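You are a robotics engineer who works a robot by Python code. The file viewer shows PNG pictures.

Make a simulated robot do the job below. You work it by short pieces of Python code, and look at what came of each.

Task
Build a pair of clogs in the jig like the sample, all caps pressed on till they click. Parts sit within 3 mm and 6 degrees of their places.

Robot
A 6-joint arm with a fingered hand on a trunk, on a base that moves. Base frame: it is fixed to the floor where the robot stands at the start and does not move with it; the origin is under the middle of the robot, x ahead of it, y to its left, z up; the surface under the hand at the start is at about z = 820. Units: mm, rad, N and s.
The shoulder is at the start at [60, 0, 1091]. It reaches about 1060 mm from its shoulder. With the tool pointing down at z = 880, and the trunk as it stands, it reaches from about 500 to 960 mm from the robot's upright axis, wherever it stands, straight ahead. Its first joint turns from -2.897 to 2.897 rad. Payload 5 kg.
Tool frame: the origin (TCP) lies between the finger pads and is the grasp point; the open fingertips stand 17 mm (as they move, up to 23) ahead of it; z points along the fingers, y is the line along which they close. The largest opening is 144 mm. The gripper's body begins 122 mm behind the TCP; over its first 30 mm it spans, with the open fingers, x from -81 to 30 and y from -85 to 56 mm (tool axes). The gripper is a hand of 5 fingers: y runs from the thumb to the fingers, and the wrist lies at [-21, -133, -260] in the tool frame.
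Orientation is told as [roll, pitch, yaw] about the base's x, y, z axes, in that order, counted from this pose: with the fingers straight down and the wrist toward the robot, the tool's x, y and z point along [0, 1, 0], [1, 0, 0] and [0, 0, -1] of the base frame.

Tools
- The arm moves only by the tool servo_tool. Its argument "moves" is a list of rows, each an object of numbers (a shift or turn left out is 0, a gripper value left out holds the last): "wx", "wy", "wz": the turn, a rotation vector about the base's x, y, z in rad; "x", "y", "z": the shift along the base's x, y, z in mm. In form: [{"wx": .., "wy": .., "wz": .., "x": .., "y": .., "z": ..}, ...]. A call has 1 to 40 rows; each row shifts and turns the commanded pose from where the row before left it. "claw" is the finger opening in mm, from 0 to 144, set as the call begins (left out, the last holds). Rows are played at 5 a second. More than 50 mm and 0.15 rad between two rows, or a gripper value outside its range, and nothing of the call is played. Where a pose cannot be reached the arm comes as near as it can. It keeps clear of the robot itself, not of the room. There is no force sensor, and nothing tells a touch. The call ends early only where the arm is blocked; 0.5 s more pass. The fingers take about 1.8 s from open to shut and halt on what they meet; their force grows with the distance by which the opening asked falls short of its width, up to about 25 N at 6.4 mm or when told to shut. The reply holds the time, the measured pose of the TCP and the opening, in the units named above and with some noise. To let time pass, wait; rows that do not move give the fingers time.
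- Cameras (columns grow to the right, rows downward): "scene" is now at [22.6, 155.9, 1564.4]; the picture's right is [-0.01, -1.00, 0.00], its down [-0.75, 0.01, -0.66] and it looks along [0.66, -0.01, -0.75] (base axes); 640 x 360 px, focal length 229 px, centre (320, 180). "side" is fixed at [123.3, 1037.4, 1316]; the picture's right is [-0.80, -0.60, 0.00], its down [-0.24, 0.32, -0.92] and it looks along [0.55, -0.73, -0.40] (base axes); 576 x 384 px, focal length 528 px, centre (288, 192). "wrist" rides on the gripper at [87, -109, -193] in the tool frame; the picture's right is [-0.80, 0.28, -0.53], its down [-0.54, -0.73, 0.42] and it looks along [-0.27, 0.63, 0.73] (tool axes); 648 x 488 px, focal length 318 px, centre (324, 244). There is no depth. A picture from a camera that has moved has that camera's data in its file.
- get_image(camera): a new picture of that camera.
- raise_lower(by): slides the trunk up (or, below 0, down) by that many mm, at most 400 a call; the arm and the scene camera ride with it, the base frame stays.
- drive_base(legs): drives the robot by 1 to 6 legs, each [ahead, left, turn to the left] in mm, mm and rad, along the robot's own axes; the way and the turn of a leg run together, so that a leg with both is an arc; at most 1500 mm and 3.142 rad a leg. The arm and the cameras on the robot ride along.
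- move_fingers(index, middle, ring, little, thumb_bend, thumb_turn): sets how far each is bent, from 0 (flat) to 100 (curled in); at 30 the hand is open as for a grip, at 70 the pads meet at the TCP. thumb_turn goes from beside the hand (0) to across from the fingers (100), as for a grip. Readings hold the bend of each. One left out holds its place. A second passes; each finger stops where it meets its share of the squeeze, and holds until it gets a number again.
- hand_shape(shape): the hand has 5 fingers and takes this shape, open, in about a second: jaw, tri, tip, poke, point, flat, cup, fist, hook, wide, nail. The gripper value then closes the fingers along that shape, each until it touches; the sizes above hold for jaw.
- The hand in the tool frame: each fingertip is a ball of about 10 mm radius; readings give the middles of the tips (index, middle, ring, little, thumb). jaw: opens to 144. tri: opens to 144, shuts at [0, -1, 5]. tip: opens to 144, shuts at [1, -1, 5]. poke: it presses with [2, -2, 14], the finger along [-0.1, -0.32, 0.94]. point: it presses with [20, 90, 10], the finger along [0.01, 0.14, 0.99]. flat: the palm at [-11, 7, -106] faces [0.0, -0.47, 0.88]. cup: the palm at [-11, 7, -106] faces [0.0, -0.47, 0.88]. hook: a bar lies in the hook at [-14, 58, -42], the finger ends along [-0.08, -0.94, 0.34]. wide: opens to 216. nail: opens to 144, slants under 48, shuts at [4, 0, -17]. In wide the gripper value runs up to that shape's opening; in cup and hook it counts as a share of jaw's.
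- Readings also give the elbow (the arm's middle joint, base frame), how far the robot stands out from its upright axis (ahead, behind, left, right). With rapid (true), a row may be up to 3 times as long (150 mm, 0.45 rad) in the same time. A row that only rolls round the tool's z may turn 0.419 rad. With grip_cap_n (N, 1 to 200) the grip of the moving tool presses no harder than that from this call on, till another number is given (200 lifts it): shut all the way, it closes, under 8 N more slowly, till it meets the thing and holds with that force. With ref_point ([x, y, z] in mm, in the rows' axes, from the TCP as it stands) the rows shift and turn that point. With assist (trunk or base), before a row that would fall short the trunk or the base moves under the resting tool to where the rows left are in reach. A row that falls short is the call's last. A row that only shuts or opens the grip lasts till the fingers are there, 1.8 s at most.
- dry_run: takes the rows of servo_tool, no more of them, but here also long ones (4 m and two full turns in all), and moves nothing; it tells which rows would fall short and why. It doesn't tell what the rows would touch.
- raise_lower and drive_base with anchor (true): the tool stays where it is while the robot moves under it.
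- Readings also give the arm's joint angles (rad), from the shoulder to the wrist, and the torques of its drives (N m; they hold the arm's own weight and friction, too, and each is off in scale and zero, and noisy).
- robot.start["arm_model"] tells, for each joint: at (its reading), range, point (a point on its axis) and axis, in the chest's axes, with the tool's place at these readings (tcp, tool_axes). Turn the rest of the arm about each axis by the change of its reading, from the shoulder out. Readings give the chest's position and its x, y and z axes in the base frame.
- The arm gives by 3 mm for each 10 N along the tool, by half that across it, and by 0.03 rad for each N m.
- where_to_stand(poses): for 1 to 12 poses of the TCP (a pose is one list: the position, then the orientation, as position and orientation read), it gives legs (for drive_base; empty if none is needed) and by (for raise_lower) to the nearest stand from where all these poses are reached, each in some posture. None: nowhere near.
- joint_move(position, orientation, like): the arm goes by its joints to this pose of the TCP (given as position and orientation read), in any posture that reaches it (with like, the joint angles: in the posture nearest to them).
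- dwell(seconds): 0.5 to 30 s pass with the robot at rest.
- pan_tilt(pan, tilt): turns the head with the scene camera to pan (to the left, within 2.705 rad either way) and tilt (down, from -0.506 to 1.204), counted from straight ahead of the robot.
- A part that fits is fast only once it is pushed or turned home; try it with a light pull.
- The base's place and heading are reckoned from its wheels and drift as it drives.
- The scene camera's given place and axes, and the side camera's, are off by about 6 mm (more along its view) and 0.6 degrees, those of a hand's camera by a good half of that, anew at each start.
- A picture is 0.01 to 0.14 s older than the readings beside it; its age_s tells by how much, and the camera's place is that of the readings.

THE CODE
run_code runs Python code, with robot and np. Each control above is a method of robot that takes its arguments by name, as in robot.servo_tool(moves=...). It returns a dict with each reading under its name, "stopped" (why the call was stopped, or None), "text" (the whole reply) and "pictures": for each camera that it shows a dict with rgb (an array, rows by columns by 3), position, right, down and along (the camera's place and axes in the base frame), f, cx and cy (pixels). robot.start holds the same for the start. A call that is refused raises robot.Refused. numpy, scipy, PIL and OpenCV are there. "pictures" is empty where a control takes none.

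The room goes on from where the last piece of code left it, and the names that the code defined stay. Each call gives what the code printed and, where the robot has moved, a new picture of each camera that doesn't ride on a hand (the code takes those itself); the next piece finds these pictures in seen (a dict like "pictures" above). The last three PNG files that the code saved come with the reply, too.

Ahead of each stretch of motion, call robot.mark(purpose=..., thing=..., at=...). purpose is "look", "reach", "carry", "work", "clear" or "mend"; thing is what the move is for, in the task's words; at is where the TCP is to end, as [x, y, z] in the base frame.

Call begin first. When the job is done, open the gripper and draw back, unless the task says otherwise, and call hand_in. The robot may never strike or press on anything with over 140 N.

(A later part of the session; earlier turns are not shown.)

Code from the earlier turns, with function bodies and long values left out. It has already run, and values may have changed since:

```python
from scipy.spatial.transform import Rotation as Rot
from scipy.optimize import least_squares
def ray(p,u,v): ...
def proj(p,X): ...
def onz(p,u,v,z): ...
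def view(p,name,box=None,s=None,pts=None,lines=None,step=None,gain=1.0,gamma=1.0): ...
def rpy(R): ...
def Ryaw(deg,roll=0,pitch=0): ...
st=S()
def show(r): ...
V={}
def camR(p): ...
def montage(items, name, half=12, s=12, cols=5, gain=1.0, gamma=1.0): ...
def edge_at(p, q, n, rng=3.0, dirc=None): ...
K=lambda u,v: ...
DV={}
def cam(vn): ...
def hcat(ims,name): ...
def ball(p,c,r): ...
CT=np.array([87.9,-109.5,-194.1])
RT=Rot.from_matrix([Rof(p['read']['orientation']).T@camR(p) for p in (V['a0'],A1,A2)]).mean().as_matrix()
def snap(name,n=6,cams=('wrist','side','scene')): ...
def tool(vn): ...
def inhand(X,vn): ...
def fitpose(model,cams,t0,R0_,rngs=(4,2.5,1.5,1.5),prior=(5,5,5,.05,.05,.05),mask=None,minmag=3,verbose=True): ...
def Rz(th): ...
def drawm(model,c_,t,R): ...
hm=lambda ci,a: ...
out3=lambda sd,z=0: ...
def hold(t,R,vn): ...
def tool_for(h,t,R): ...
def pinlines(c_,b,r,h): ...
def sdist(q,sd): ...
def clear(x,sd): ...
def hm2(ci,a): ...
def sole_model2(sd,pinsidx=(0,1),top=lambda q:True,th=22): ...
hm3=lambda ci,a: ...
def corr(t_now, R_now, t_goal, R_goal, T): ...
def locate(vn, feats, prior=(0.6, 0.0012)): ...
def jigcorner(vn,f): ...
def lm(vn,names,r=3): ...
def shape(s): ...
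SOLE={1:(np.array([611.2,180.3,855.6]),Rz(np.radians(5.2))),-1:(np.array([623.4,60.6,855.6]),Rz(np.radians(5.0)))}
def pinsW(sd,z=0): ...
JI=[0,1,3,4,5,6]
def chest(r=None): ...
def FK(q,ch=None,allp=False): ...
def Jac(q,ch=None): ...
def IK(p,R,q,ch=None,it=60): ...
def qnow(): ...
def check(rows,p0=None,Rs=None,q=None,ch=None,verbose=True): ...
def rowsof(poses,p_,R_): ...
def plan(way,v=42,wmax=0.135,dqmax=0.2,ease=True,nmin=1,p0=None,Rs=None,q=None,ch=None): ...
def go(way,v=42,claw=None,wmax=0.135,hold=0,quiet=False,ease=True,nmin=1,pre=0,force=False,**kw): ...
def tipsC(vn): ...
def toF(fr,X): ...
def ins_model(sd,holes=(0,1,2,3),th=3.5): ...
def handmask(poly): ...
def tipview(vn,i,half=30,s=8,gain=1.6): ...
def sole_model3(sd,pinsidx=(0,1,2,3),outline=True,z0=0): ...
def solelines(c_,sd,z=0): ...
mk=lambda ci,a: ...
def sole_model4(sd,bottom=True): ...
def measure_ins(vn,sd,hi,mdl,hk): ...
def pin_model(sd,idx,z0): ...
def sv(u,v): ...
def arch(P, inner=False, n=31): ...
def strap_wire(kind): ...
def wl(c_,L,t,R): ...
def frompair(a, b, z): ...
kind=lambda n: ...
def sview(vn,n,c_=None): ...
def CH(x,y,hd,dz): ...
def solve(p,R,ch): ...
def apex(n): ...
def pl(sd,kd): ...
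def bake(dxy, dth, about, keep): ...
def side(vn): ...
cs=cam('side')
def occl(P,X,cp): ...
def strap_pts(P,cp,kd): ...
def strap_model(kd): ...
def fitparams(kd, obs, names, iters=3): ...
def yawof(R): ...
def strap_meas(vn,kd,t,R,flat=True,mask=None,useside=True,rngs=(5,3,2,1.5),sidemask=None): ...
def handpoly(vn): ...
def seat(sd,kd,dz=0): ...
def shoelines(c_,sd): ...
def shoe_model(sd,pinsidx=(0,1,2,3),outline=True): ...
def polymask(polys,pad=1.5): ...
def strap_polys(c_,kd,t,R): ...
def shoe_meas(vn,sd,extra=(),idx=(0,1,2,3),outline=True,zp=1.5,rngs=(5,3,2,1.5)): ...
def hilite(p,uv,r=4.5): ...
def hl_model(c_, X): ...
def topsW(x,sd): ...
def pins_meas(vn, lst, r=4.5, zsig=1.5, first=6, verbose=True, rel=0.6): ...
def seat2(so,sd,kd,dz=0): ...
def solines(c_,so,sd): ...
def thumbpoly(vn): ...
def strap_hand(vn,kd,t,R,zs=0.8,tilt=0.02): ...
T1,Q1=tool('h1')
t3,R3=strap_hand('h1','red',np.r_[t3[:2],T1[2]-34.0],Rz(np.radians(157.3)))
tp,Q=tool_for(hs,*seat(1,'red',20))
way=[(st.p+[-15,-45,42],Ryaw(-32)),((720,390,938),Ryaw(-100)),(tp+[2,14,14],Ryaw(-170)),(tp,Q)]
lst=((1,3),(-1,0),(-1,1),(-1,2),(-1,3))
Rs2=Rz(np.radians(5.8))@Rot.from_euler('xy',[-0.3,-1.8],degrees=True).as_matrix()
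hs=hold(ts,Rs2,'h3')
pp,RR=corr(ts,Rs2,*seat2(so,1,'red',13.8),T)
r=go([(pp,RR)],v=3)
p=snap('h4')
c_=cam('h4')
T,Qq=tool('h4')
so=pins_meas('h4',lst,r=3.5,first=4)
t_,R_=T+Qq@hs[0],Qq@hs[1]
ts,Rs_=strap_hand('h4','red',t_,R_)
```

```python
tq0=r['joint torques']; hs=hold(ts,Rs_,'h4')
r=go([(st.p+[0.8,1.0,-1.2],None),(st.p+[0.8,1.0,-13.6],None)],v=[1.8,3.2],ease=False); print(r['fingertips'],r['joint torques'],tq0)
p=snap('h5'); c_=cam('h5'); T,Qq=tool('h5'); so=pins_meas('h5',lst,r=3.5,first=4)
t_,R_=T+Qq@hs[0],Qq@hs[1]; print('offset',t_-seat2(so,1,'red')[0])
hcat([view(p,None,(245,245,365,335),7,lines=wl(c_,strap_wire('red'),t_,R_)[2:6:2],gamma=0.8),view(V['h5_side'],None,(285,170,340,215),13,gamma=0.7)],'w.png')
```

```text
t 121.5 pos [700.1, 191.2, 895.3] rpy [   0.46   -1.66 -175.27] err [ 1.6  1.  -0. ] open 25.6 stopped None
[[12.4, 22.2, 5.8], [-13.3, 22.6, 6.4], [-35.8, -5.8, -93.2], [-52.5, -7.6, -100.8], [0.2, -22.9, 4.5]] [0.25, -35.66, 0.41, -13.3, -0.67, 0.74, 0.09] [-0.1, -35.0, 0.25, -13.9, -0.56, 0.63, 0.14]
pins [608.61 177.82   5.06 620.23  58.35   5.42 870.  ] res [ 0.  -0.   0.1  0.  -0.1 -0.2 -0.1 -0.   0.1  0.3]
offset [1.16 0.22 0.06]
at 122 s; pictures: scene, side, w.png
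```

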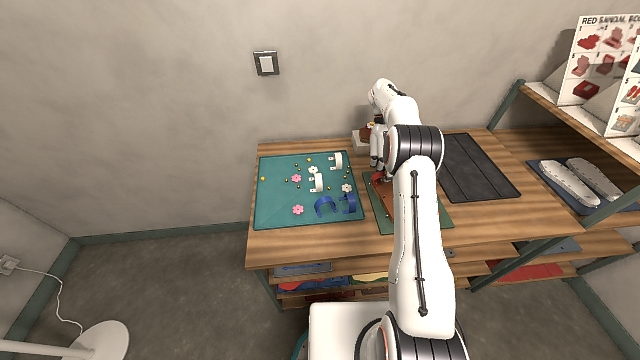

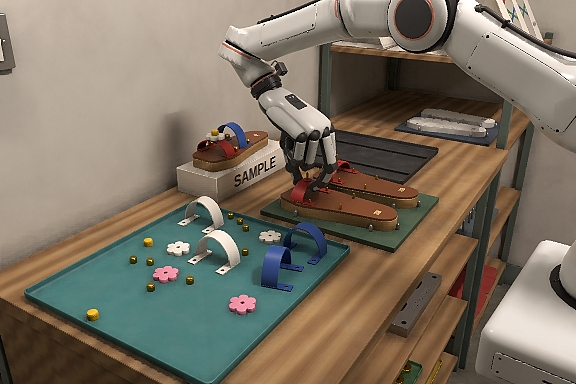

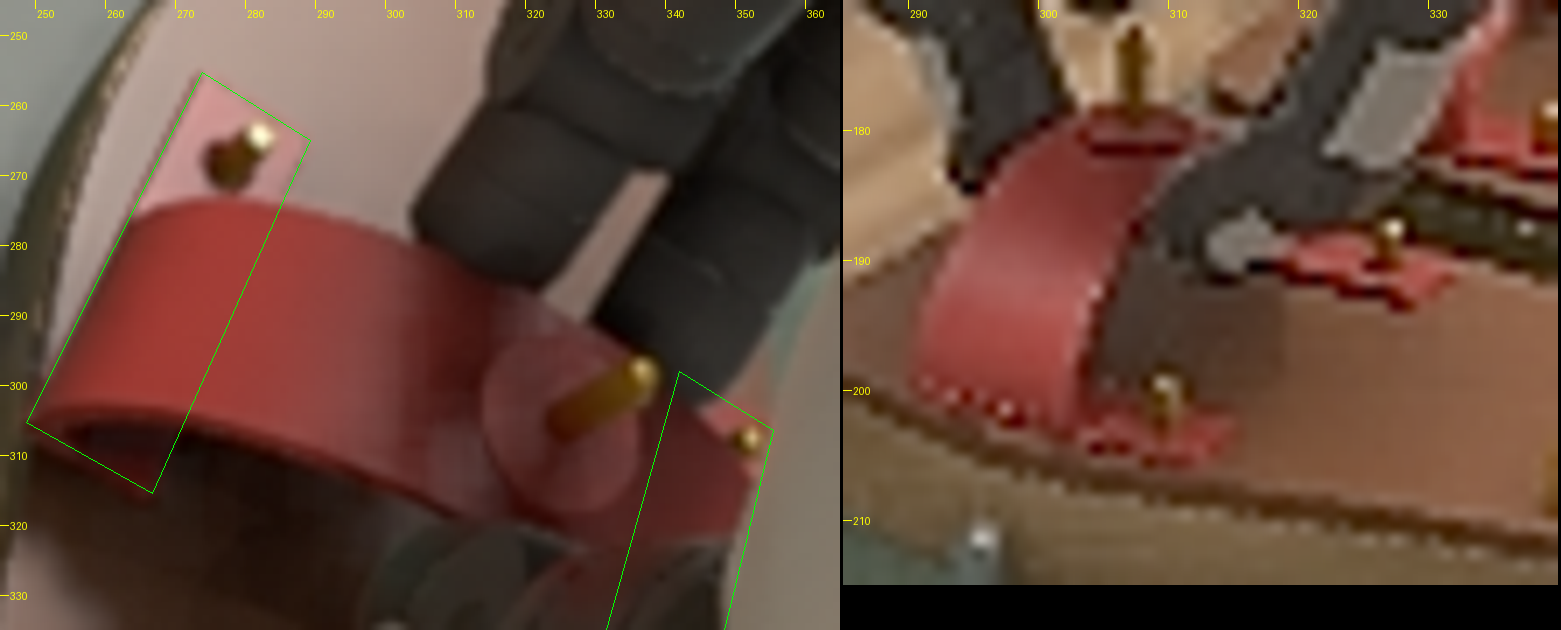

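```python
def cap_pts(r,h,rc,cp,n=28):
    # silhouette of a cylinder with a rounded top edge, standing on z=0: (point, outward normal, tangent)
    c0=np.array([0,0,h/2]); vd=c0-cp; vd/=np.linalg.norm(vd); a=np.cross(vd,[0,0,1.]); a/=np.linalg.norm(a); b=np.cross(a,vd); out=[]
    for an in (np.arange(n)+.5)*2*np.pi/n:
        d=np.cos(an)*a+np.sin(an)*b
        for _ in range(2):
            hd=np.r_[d[:2],0]/np.linalg.norm(d[:2])
            X=hd*(r-rc)+[0,0,h-rc]+rc*d if d[2]>0 else hd*r
            w_=X-cp; w_/=np.linalg.norm(w_); d=d-(d@w_)*w_; d/=np.linalg.norm(d)
        out.append((X,d,np.cross(vd,d)))
    for sg in(1,-1):
        for z in(0.25,0.5,0.75): out.append((sg*a*r+[0,0,z*(h-rc)],sg*a,np.array([0,0,1.])))
    return out
CP={'g':dict(r=6.2,h=11,rc=1.5),'y':dict(r=8,h=11,rc=1.5)}
def cap_model(kd,col=(-1,0.3,1.2)): 
    return lambda cp:[(X,n3,t3,col,1.0) for X,n3,t3 in cap_pts(CP[kd]['r'],CP[kd]['h'],CP[kd]['rc'],cp)]
def cap_line(c_,kd,t,R=np.eye(3)):
    L=np.array([m[0] for m in cap_pts(CP[kd]['r'],CP[kd]['h'],CP[kd]['rc'],R.T@(c_['position']-t),48)[:48]]); return proj(c_,np.vstack([L,L[:1]])@R.T+t)
CAP={}
sn=side('h5')
for n,(u,v) in {'g1':(619,471),'g2':(543,350),'g3':(617,359),'g4':(791,440),'g5':(1034,315),'g6':(1038,211),'g7':(1012,181),'g8':(971,156),'y1':(608,273),'y2':(364,592)}.items():
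    CAP[n]=onz(sn,10+u/4.4,180+v/4.4,830)-[0,0,5.5]
def fitcaps(obs,kd,names=('r','h','rc')):
    P=CP[kd]; T_=[np.array(o[1],float) for o in obs]
    for rng in(4,2.5,1.5,1.5):
        D=[]
        for (c_,_),t in zip(obs,T_):
            cp=c_['position']-t; I=[];Es=[];Ns=[]
            for i,(X,n3,t3) in enumerate(cap_pts(P['r'],P['h'],P['rc'],cp)):
                a,b,d=proj(c_,np.array([X,X+n3*.5,X+t3*.5])+t); tg=(d-a)/np.linalg.norm(d-a); nn=np.array([-tg[1],tg[0]]); nn*=np.sign(nn@(b-a)); e,mg=edge_at(c_,a,nn,rng,(-0.6,0.3,1.2))
                if e is not None and mg>3: I.append(i);Es.append(e);Ns.append(nn)
            D.append((c_,cp,I,np.array(Es),np.array(Ns)))
        p0=np.array([P[n] for n in names])
        def res(x):
            r=[]
            for j,(c_,cp,I,Es,Ns) in enumerate(D):
                L=cap_pts(*x[:3],cp); X=np.array([L[i][0] for i in I])+np.r_[x[3+2*j:5+2*j],T_[j][2]]; r.append(((proj(c_,X)-Es)*Ns).sum(1)/0.3)
            return np.concatenate(r+[(x[:3]-p0)/(0.02 if rng>2 else 1)])
        s=least_squares(res,np.r_[p0,np.concatenate([t[:2] for t in T_])],loss='cauchy',max_nfev=15); P.update(zip(names,map(float,s.x[:3]))); T_=[np.r_[s.x[3+2*j:5+2*j],T_[j][2]] for j in range(len(T_))]
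    print(P,np.median(np.abs(s.fun))*.3); return T_
c0_=cam('h0');c2_=cam('g2');c5_=cam('g5')
og=[(sn,CAP[n]) for n in('g1','g2','g3','g4','g5')]+[(c2_,onz(c2_,212,403,830)-[0,0,5.5]),(c0_,onz(c0_,329.5,430,830)-[0,0,5.5]),(c5_,onz(c5_,*K(48,238),830)-[0,0,5.5]),(c5_,onz(c5_,*K(150,237),830)-[0,0,5.5])]
Tg=fitcaps(og,'g')
oy=[(sn,CAP['y1']),(sn,CAP['y2']),(c0_,onz(c0_,215,421,830)-[0,0,5.5]),(cam('g0'),onz(cam('g0'),*K(932,904),830)-[0,0,5.5]),(cam('g0'),onz(cam('g0'),*K(840,541),830)-[0,0,5.5])]
Ty=fitcaps(oy,'y')
print(np.array(Tg)[:,:2].round(1).tolist(),np.array(Ty)[:,:2].round(1).tolist())
montage([(o[0],proj(o[0],t+[0,0,5]),'',None,[cap_line(o[0],kd,t)]) for kd,O_,T_ in(('g',og[3:],Tg[3:]),('y',oy[1:],Ty[1:])) for o,t in zip(O_,T_)],'m.png',17,8,5,gamma=0.8)
```

```text
{'r': 6.15041683609845, 'h': 11.022077427995821, 'rc': 3.1719074096722486} 0.08193089313697938
{'r': 8.100567738977201, 'h': 10.174239675792752, 'rc': 4.186362696971666} 0.1872176666579663
[[727.2, 589.0], [819.3, 551.5], [790.3, 538.0], [692.0, 536.3], [680.3, 411.0], [693.6, 538.0], [726.8, 591.3], [741.3, 341.0], [770.1, 326.2]] [[846.9, 495.5], [738.4, 689.6], [737.7, 691.4], [847.1, 494.2], [737.9, 688.0]]
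at 122 s; pictures: m.png
```

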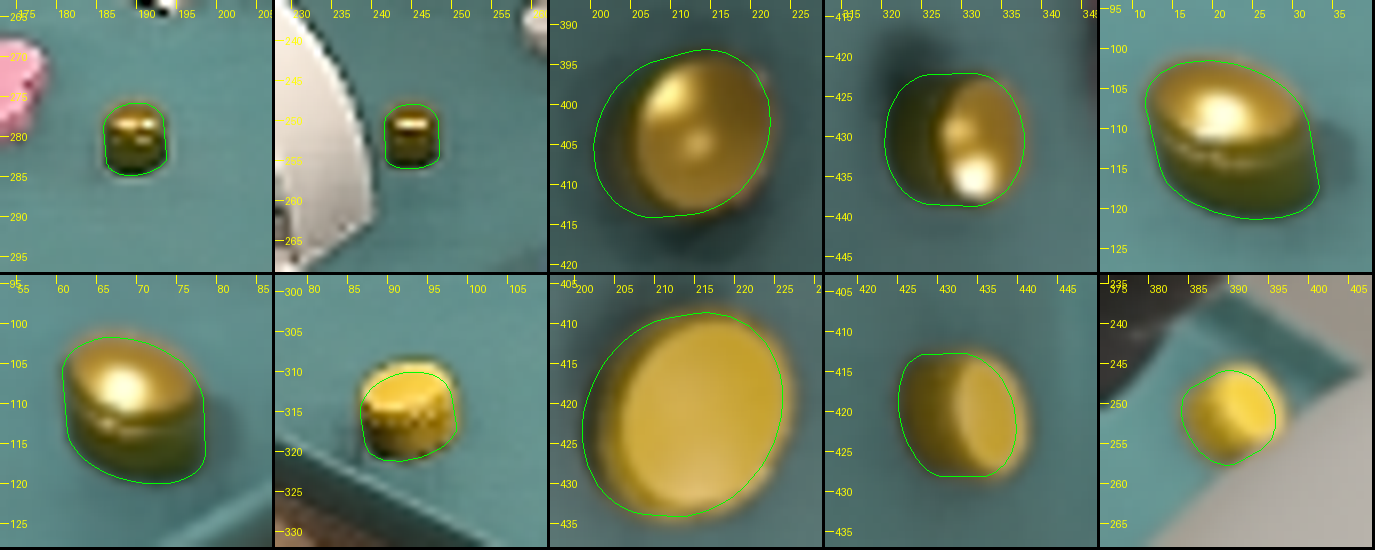

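```python
CP['g'].update(r=6.15,h=11.3,rc=2.6); CP['y'].update(r=8.0,h=11.3,rc=1.6)
for n,xy in {'g1':(727,590.5),'g2':(819.5,552.5),'g3':(790.5,539),'g4':(693,537.3),'g5':(680.7,412),'g6':(741.3,341),'g7':(770.1,326.2),'y1':(847,495.5),'y2':(738,690.5)}.items(): CAP[n]=np.r_[xy,824.5]
robot.mark(purpose="clear",thing="second red toe strap",at=[698,215,940])
r=go([(st.p,None)],claw=46,hold=2)
r=go([(st.p+[0,0,30],None),(np.array([696,215,942]),Ryaw(-165))],v=24)
robot.mark(purpose="reach",thing="gold cap",at=[693,537,840])
r=shape('tip')
p=snap('i0')
a=CAP['g4']
way=[(np.r_[a[:2],925]+[0,-25,0],Ryaw(-66)),(np.r_[a[:2],866],Ryaw(-60))]
print(plan(way,v=[42,22])[3])
r=go(way,v=[42,22],claw=26); print(r['fingertips'],r['bend'])
p=snap('i1'); c_=cam('i1')
hcat([view(p,None,(220,210,420,420),4,lines=[cap_line(c_,'g',a)]+[ball(c_,f,9) for f in tipsC('i1')[[0,4]]],gamma=0.7),view(V['i1_side'],None,(145,205,240,300),8,gamma=0.7,lines=[ball(cs,f,9) for f in tipsC('i1')])],'w.png')
view(V['i0'],'w0.png',(60,120,460,460),2.5,gamma=0.8)
```

```text
t 123.5 pos [700.2, 191.2, 895.5] rpy [   0.46   -1.66 -175.15] err [1.7 1.  0.2] open 46.8 stopped None
t 124.8 pos [695.9, 215.8, 939.9] rpy [  -0.11   -0.23 -165.07] err [-0.1  0.8 -2.1] open 46.8 stopped None
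tip 133.6 [[1.0, 76.4, 5.7], [-13.1, -5.2, -62.7], [-35.7, -10.7, -78.3], [-51.4, -12.4, -87.7], [-0.4, -81.3, 2.9]] [32.0, 91.0, 95.0, 96.0, 34.0, 98.0]
{'n': 17, 'err': np.float64(0.0), 'q6': np.float64(1.31), 'marg': np.float64(0.44), 'q': array([-0.62,  0.67,  1.56, -1.1 ,  1.31,  1.7 ])}
t 132.6 pos [693.0, 537.8, 865.9] rpy [ -0.06   0.   -59.87] err [ 0.   0.5 -0.1] open 26.3 stopped None
[[-0.1, 23.3, 6.2], [-12.4, -5.2, -67.2], [-34.8, -9.4, -78.0], [-52.1, -11.6, -87.4], [0.4, -23.6, 4.6]] [62.0, 93.0, 95.0, 96.0, 63.0, 100.0]
at 133 s; pictures: scene, side, w.png, w0.png
```

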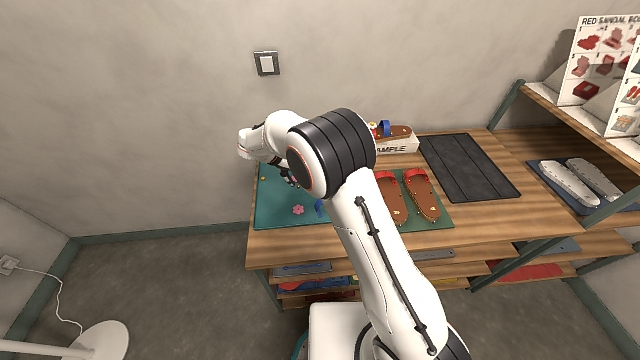

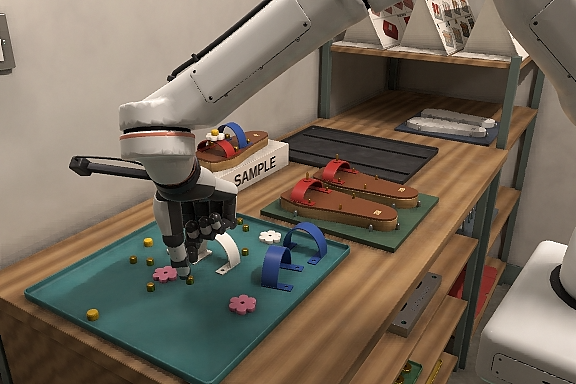

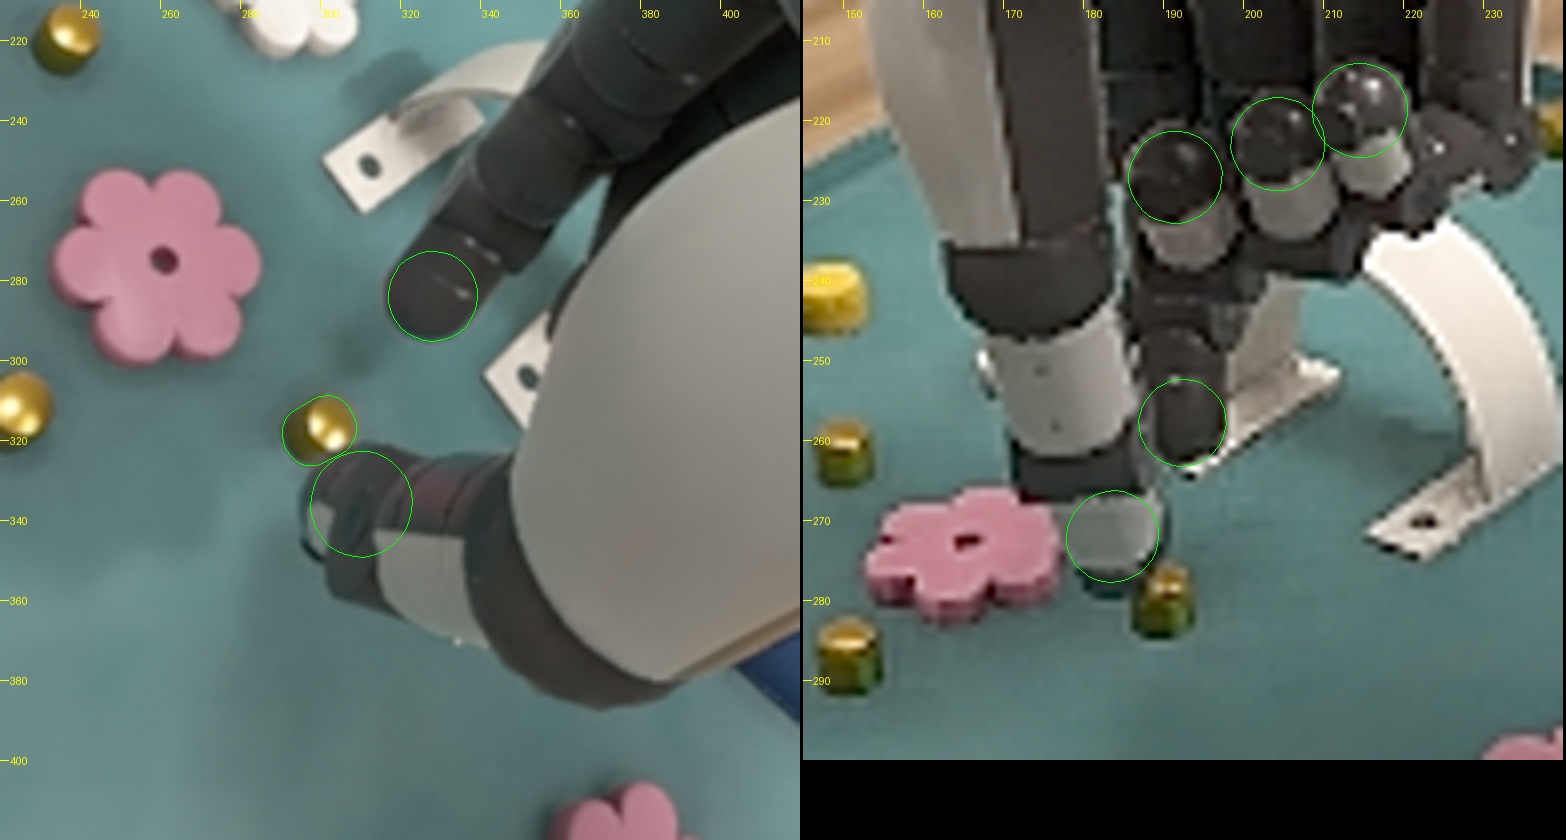

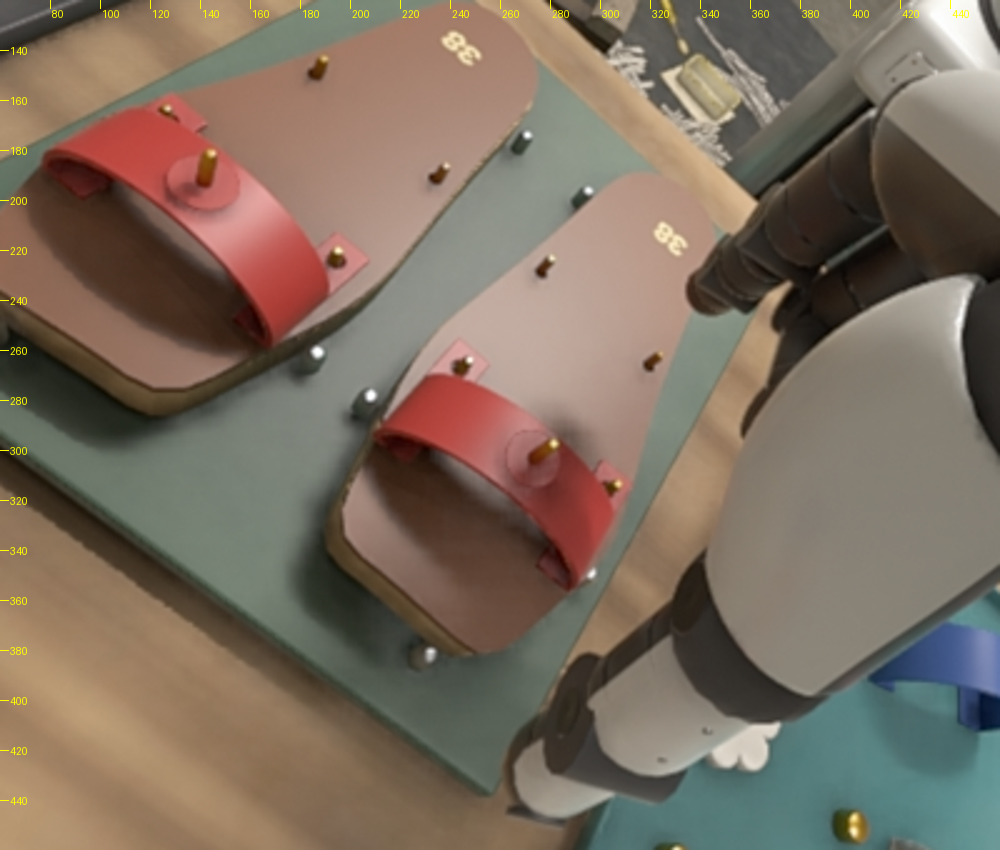

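```python
WV=[n for n in V if V[n]['cam']=='wrist' and 'read' in V[n] and n[0] in 'ghi']
def rawT(p): R=camR(p)@RT.T; return p['position']-R@CT,R
dd=np.array([np.r_[rawT(V[n])[1].T@(np.array(V[n]['read']['position'])-rawT(V[n])[0]),np.array(V[n]['read']['position'])-rawT(V[n])[0],rawT(V[n])[0]-V[n]['cmd'][0],FK(np.array(V[n]['read']['joint angles'])[JI],chest(V[n]['read']))[0]-V[n]['read']['position']] for n in WV])
print(dd.mean(0),dd.std(0))
WO=[n for n in V if V[n]['cam']=='wrist' and 'read' in V[n] and n[0] in 'bcdef']
DT=dd[:,:3].mean(0)
def fuse(vn):
    p=V[vn]; T_,R_=rawT(p); d=0.45*(np.array(p['read']['position'])-R_@DT-T_); DV[vn]=np.r_[d,0,0,0]
def cap_meas(vn,kd,t,mask=None,zs=0.05,tilt=1e-4,rngs=(4,2.5,1.5),col=(-0.6,0.3,1.2),R=np.eye(3)):
    return fitpose(cap_model(kd,col),[cam(vn)],t,R,mask=mask or handmask(thumbpoly(vn)),prior=(4,4,zs,tilt,tilt,1e-4),rngs=rngs)
def intool(vn,X): T_,R_=tool(vn); return (np.asarray(X)-T_)@R_
fuse('i1'); print(DV['i1']); tc,_=cap_meas('i1','g',a); print(tool('i1')[0],intool('i1',tc))
```

```text
[ 1.01 -0.02 -0.92  0.33 -0.55  0.92  0.26  1.46 -1.14 -0.27 -1.04  0.78] [0.9  0.89 0.6  0.71 1.31 0.59 0.63 1.55 0.53 0.85 0.92 0.75]
[-0.01  0.2  -0.02  0.    0.    0.  ]
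fit [692.98 537.59 824.5 ] rpy [-0. -0. -0.] n 22 med px 0.17 sd [0.1  0.15 0.03 0.   0.   0.  ]
[692.15 537.02 865.01] [ 1.17 -0.07 40.51]
at 133 s; pictures: none, as the robot has not moved
```

```python
def tiltR(R,deg): return Rot.from_rotvec(np.radians(deg)*R[:,0]).as_matrix()@R   # about the tool's x; <0 lowers the thumb
Rl=tiltR(st.R,-2.5); print((Rl@[0,-23,4.6])[2],(Rl@[0,23,6.2])[2])
def force(r,r0):
    # upward force on the tips from the change of the joint torques
    q=np.array(r['joint angles'])[JI]; J=Jac(q,chest(r))[2][:3]/1000; dt=(np.array(r['joint torques'])-np.array(r0['joint torques']))[JI]
    return np.linalg.lstsq(J.T,-dt,rcond=None)[0], float(-(J[2]@dt)/(J[2]@J[2]))
r0=r
r=go([(st.p+st.R@[0.5,0.5,0]+[0,0,-24.2],Rl)],v=8); print(force(r,r0),r['fingertips'])
p=snap('i2'); fuse('i2'); c_=cam('i2'); tc,_=cap_meas('i2','g',tc); print(intool('i2',tc),tipsC('i2')[[0,4]]-tc)
hcat([view(p,None,(280,260,360,360),9,lines=[cap_line(c_,'g',tc)]+[ball(c_,f,9) for f in tipsC('i2')[[0,4]]],gamma=0.7),view(V['i2_side'],None,(170,255,215,300),16,gamma=0.7)],'w.png')
```

```text
-5.598867728679274 -5.1908530644047906
t 133.9 pos [696.0, 538.0, 841.8] rpy [ -0.11  -2.35 -60.05] err [2.3 0.9 0. ] open 26.8 stopped None
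(array([ 1.61,  0.65, -0.21]), 0.9090085289546268) [[-0.1, 23.3, 6.2], [-12.4, -5.2, -67.2], [-34.8, -9.4, -78.0], [-52.1, -11.6, -87.4], [0.4, -23.6, 4.6]]
fit [693.42 539.02 824.5 ] rpy [-0.  0. -0.] n 23 med px 0.33 sd [0.16 0.16 0.03 0.   0.   0.  ]
[-0.05 -1.76 16.67] [[ 12.27 -21.33  11.5 ]
 [-10.72  19.58  11.16]]
at 134 s; pictures: scene, side, w.png
```

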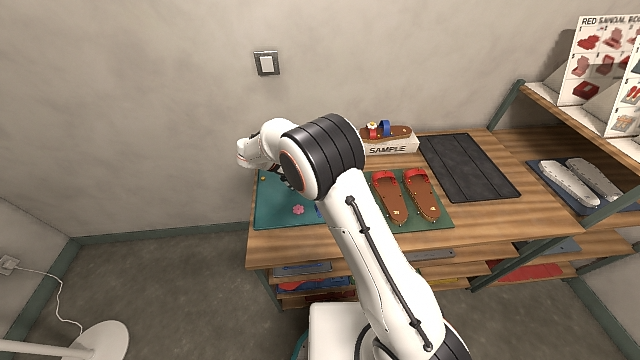

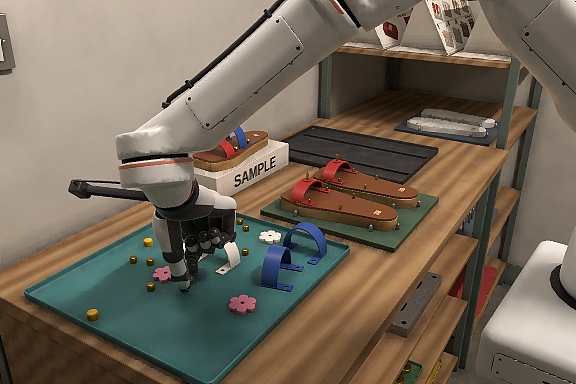

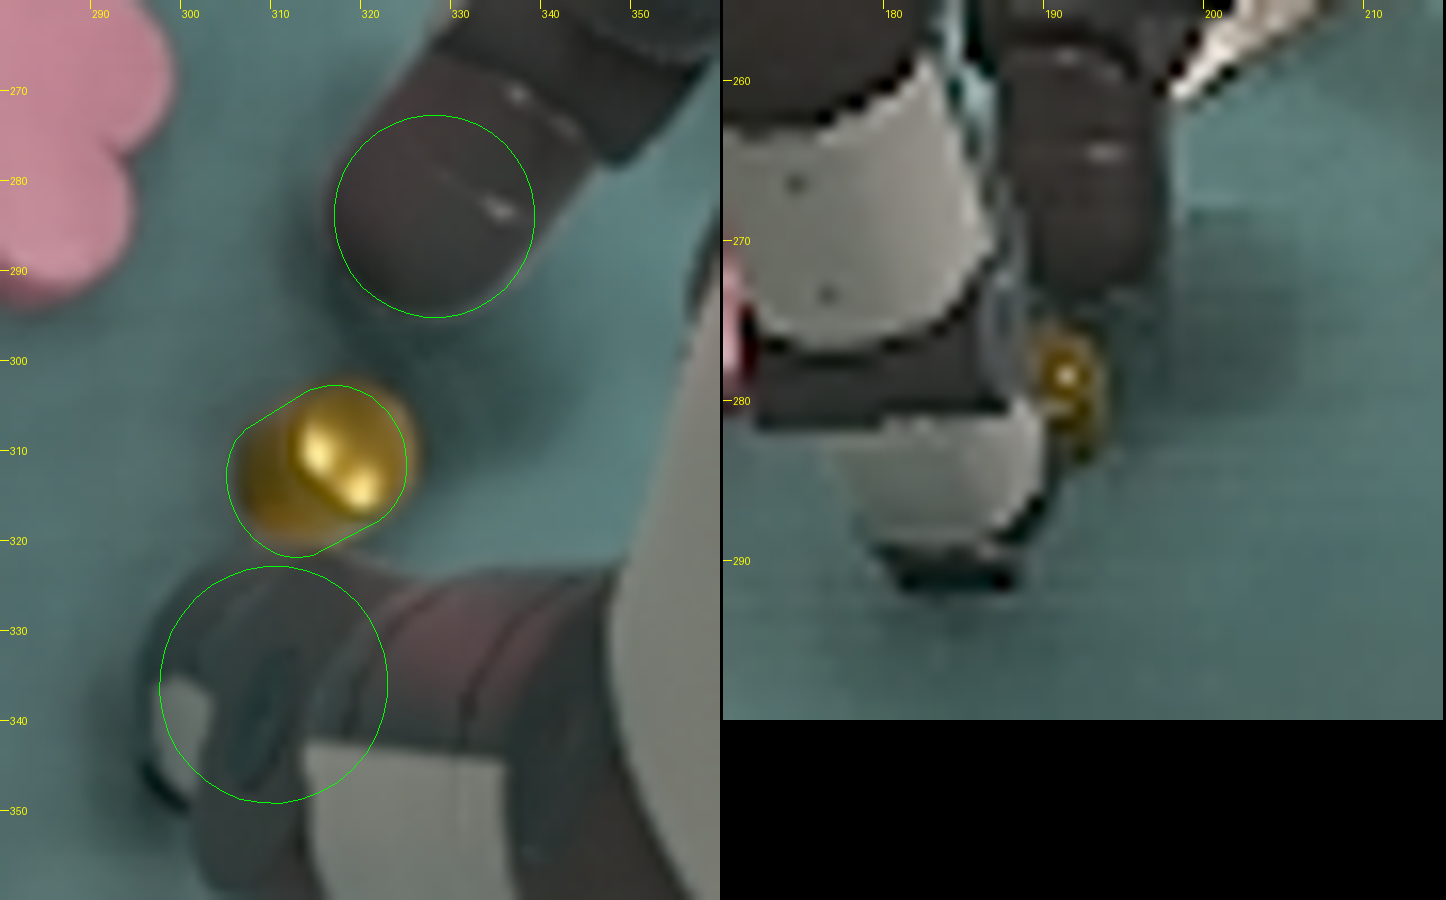

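```python
r1_=r
r=go([(st.p+st.R@[-0.7,-0.5,0]+[0,0,-1.1],None)],v=3); print(force(r,r1_),r['fingertips'])
r=go([(st.p,None)],claw=0,hold=5,grip_cap_n=6); print(force(r,r1_),r['fingertips'])
p=snap('i3'); fuse('i3')
robot.mark(purpose="carry",thing="gold cap",at=[668,229,880])
r=go([(st.p+[0,0,6],None),(st.p+[0,0,24],None)],v=[5,10]); print(r['fingertips'])
p=snap('i4'); fuse('i4')
hcat([view(V[v],None,(285,270,355,355),7,gamma=0.7,lines=[ball(cam(v),f,9) for f in tipsC(v)[[0,4]]]) for v in('i3','i4')]+[view(V['i4_side'],None,(170,250,210,295),13,gamma=0.7)],'w.png')
```

```text
t 134.7 pos [695.6, 538.3, 842.2] rpy [ -0.17  -2.52 -60.05] err [2.8 1.1 1.5] open 24.8 stopped None
(array([-1.48, -0.07,  5.51]), 4.6711197966747156) [[-0.1, 23.3, 6.2], [-12.4, -5.2, -67.2], [-34.8, -9.4, -78.0], [-52.1, -11.6, -87.4], [0.8, -23.0, 4.4]]
t 137.0 pos [695.6, 538.5, 841.8] rpy [ -0.06  -2.75 -59.82] err [2.8 1.3 1.1] open 4.7 stopped None
(array([-0.68,  0.66,  3.81]), 3.66293979573007) [[1.8, 12.0, 5.6], [-11.6, -3.5, -78.7], [-35.9, -8.2, -89.4], [-51.3, -9.0, -96.9], [0.1, -15.3, 4.2]]
t 138.3 pos [693.6, 538.0, 865.4] rpy [ -0.29  -2.69 -59.87] err [0.8 0.8 0.7] open 0.1 stopped None
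[[2.3, 8.4, 6.9], [-12.2, -5.0, -66.6], [-35.6, -10.3, -79.2], [-52.4, -12.9, -88.7], [-0.9, -10.1, 4.7]]
at 138 s; pictures: scene, side, w.png
```

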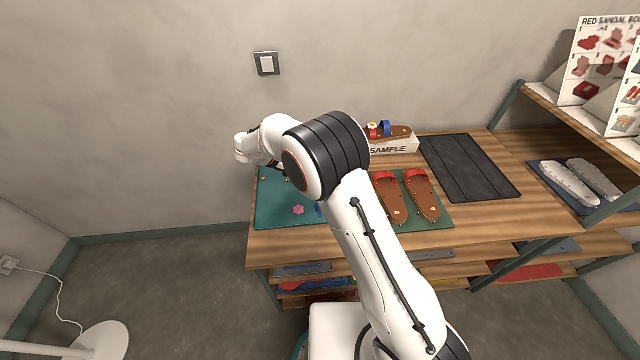

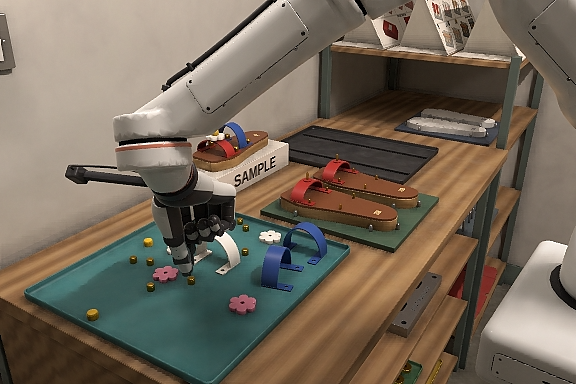

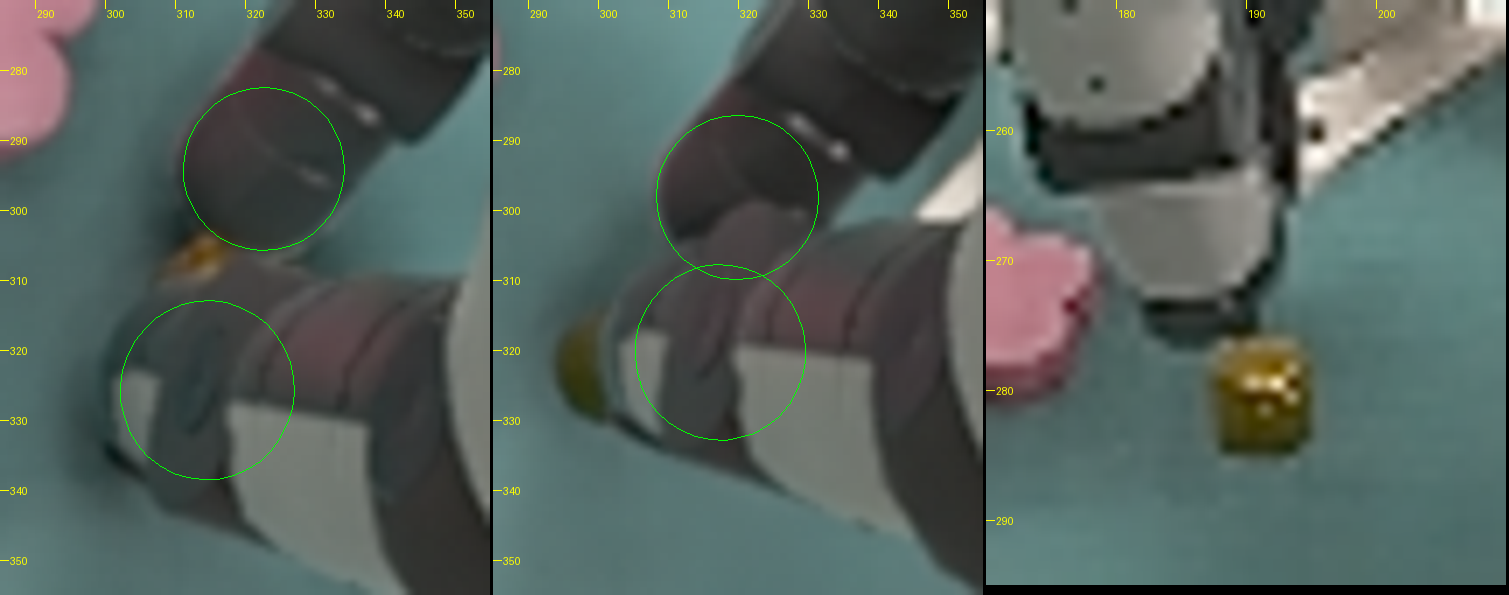

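```python
robot.mark(purpose="mend",thing="gold cap",at=[694,535,830])
sn=side('i4'); tc,_=fitpose(cap_model('g',(-0.6,0.3,1.2)),[sn],tc,np.eye(3),prior=(4,4,.05,1e-4,1e-4,1e-4),rngs=(4,2.5,1.5)); CAP['g4']=tc+[0.8,1,0]
r=go([(np.r_[CAP['g4'][:2],906],Ryaw(-60))],v=24)
r=shape('nail'); print(r['text'])
r=go([(np.r_[CAP['g4'][:2],872],None)],v=12,claw=22,hold=1); print(r['fingertips'],r['bend'])
p=snap('i5'); fuse('i5'); c_=cam('i5')
hcat([view(p,None,(270,220,400,380),5.5,lines=[cap_line(c_,'g',CAP['g4'])]+[ball(c_,f,9) for f in tipsC('i5')[[0,4]]],gamma=0.6),view(V['i5_side'],None,(160,215,225,295),11,gamma=0.6,lines=[ball(cs,f,9) for f in tipsC('i5')[[0,4]]])],'w.png')
```

```text
fit [689.06 535.82 824.5 ] rpy [ 0. -0.  0.] n 34 med px 0.13 sd [0.36 0.29 0.03 0.   0.   0.  ]
t 139.3 pos [691.2, 538.6, 905.1] rpy [ -0.34  -0.06 -59.99] err [ 1.3  1.8 -0.9] open 0.1 stopped None
nail 131.4 [[-0.6, 77.7, 5.9], [-11.7, -5.9, -68.4], [-35.3, -9.9, -80.9], [-51.7, -10.1, -92.9], [0.1, -78.6, 3.8]] [33.0, 93.0, 96.0, 99.0, 32.0, 98.0]
time_s: 140.2
position: [690.9, 538.4, 904.7]
orientation: [-0.008, -0.002, -1.045]
opening: 131.4
shape: nail
bend: [33.0, 93.0, 96.0, 99.0, 32.0, 98.0]
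fingertips: [[-0.6, 77.7, 5.9], [-11.7, -5.9, -68.4], [-35.3, -9.9, -80.9], [-51.7, -10.1, -92.9], [0.1, -78.6, 3.8]]
joint angles: [-0.618, 0.604, 0.0, 1.548, -1.101, 1.384, 1.613]
joint torques: [0.15, -30.38, 0.25, -14.9, -2.5, -0.03, 0.11]
elbow: [307.5, 429.7, 1357.0]
trunk travel left (down, up): [-500.0, 90.0]
robot x, y, heading: [57.2, 296.9, -0.002]
stands out: [689.0, 319.0, 415.0, 319.0]
chest position: [58.9, 299.1, 1090.2]
chest axes: [[1.0, -0.0026, -0.0012], [0.0026, 1.0, -0.0014], [0.0012, 0.0014, 1.0]]
head pan, tilt: [-0.012, 0.852]
t 141.8 pos [690.9, 537.6, 871.0] rpy [ -0.46  -0.11 -59.87] err [ 1.   0.8 -1. ] open 43.2 stopped None
[[2.8, 26.0, -15.1], [-12.4, -5.8, -66.6], [-35.2, -9.9, -78.9], [-52.1, -12.0, -87.8], [1.3, -36.7, -12.7]] [71.0, 93.0, 95.0, 96.0, 48.0, 100.0]
at 142 s; pictures: scene, side, w.png
```

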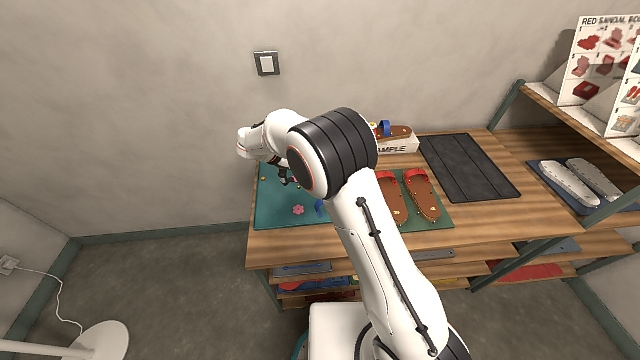

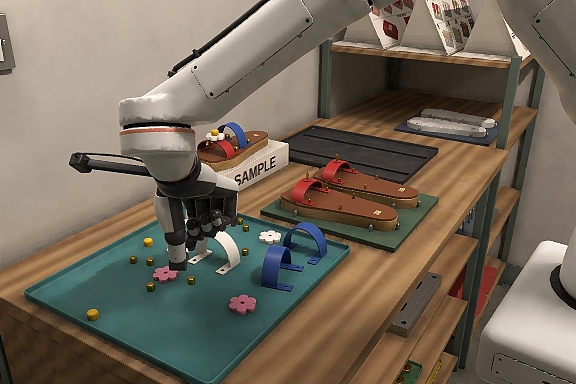

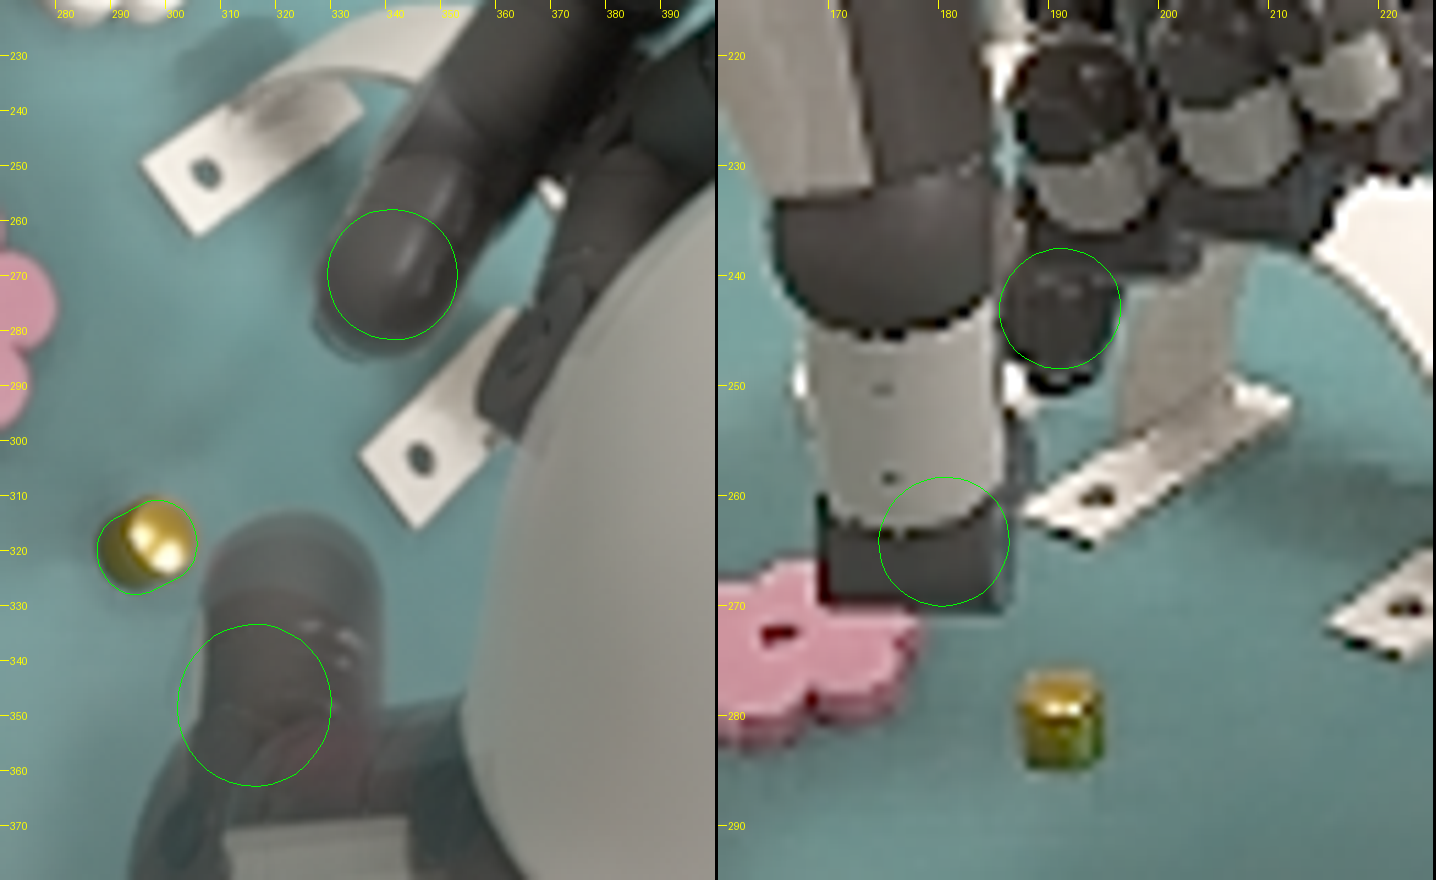

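```python
def rest(s=0.5):
    r=robot.dwell(seconds=s); st.last=r; return r
r=rest(); show(r); print(r['fingertips'],r['bend'])
p=snap('i5'); fuse('i5'); c_=cam('i5')
hcat([view(p,None,(270,220,400,380),5.5,lines=[cap_line(c_,'g',CAP['g4'])]+[ball(c_,f,9) for f in tipsC('i5')[[0,4]]],gamma=0.6),view(V['i5_side'],None,(160,215,225,295),11,gamma=0.6,lines=[ball(cs,f,9) for f in tipsC('i5')[[0,4]]])],'w.png')
```

```text
t 142.8 pos [690.9, 537.6, 871.1] rpy [ -0.46  -0.11 -59.99] err [ 1.   0.8 -0.9] open 23.3 stopped None
[[4.1, 19.0, -16.9], [-11.3, -5.4, -69.0], [-35.2, -10.5, -79.9], [-52.2, -10.9, -88.9], [3.1, -22.3, -18.4]] [73.0, 94.0, 96.0, 97.0, 48.0, 100.0]
at 143 s; pictures: scene, side, w.png
```

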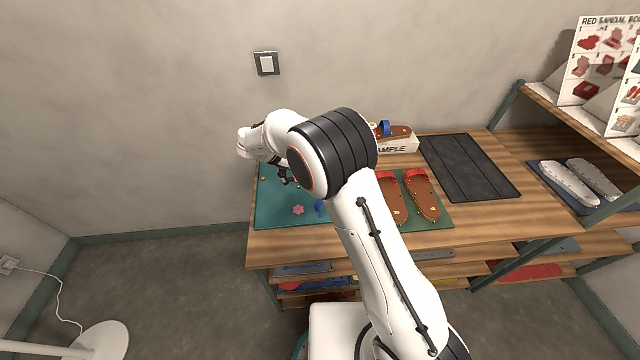

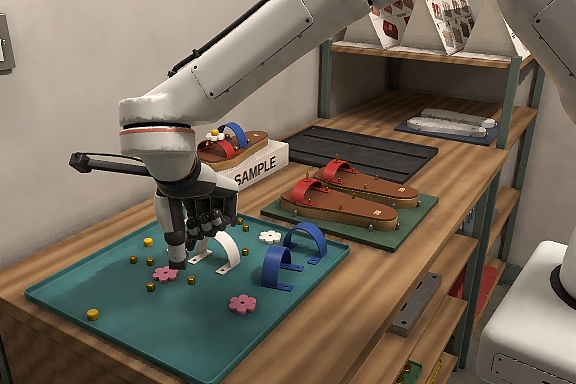

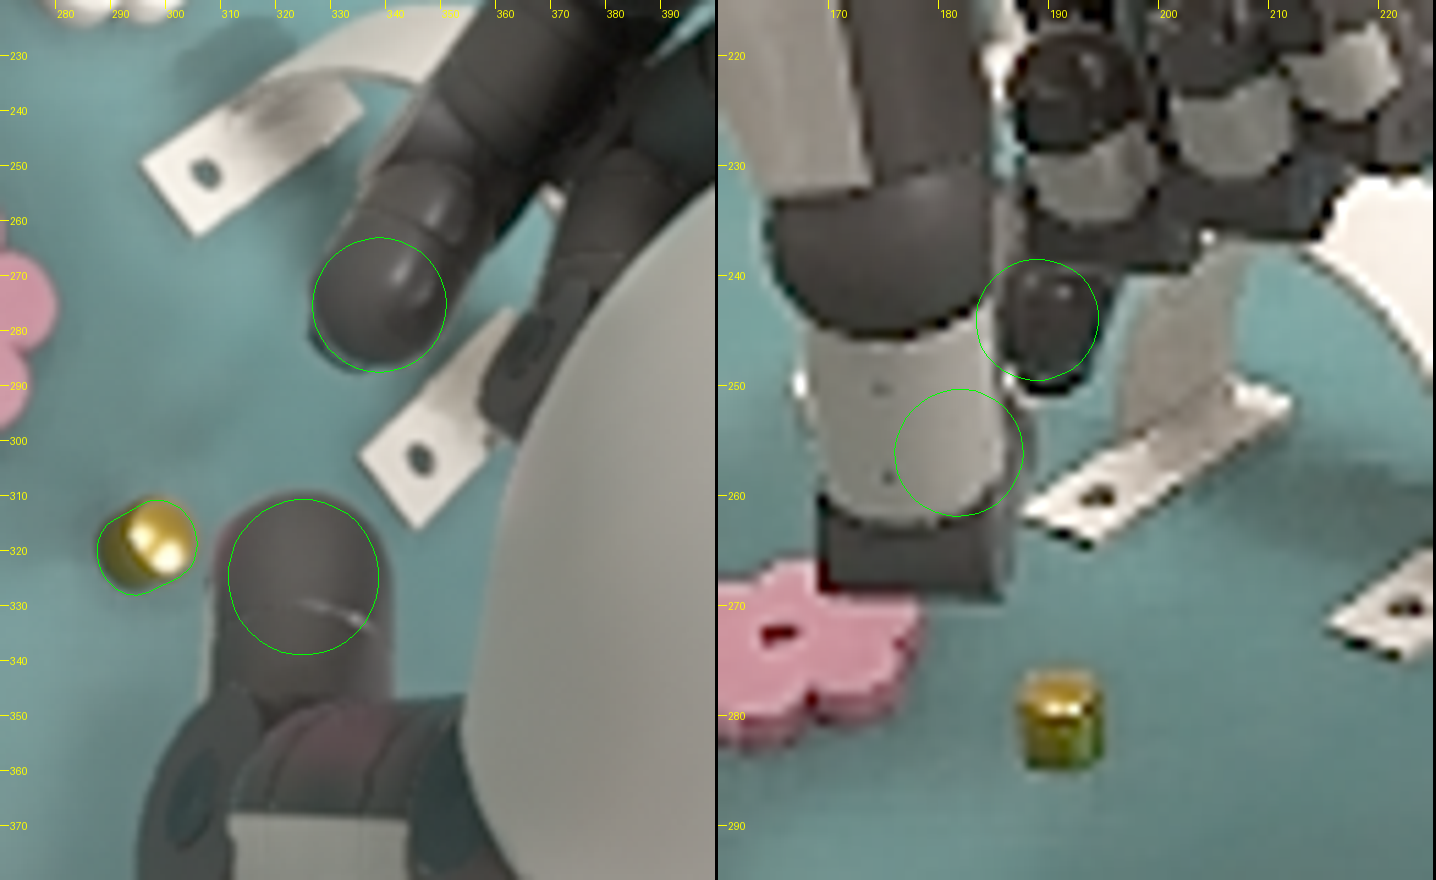

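```python
T,Qq=tool('i5')
def toolray(c_,u,v,ax,val):
    o=Qq.T@(c_['position']-T); d=Qq.T@ray(c_,u,v); return o+d*(val-o[ax])/d[ax]
print('thumb IP disc',toolray(c_,303.5,365,0,15.5),'tip',r['fingertips'][4])
cs2=dict(cs); cs2['cx']=cs['cx']+0.7
print('knuckle lower edge',[toolray(cs2,177,269.3,1,y) for y in(-55,-60,-65)],'width',toolray(cs2,168.8,265,1,-60),toolray(cs2,185.5,265,1,-60))
print('index nail',[toolray(cs2,190.3,251,1,y) for y in(10,12,14)])
print('curled',[toolray(cs2,199,240,1,y) for y in(15,25,35)])
view(p,'w.png',(270,170,460,440),3.8,gamma=0.55)
view(V['i5_scene'],'sc.png',(255,140,325,200),12,gamma=0.7)
```

```text
thumb IP disc [ 15.5  -57.74 -33.88] tip [3.1, -22.3, -18.4]
knuckle lower edge [array([  1.96, -55.  , -14.75]), array([  0.05, -60.  , -18.  ]), array([ -1.87, -65.  , -21.26])] width [ 12.15 -60.   -24.68] [-13.86 -60.   -26.52]
index nail [array([ 1.08, 10.  , -9.19]), array([ 1.77, 12.  , -7.99]), array([ 2.47, 14.  , -6.79])]
curled [array([-13.48,  15.  , -27.8 ]), array([-10.23,  25.  , -22.09]), array([ -6.98,  35.  , -16.39])]
at 143 s; pictures: w.png, sc.png
```

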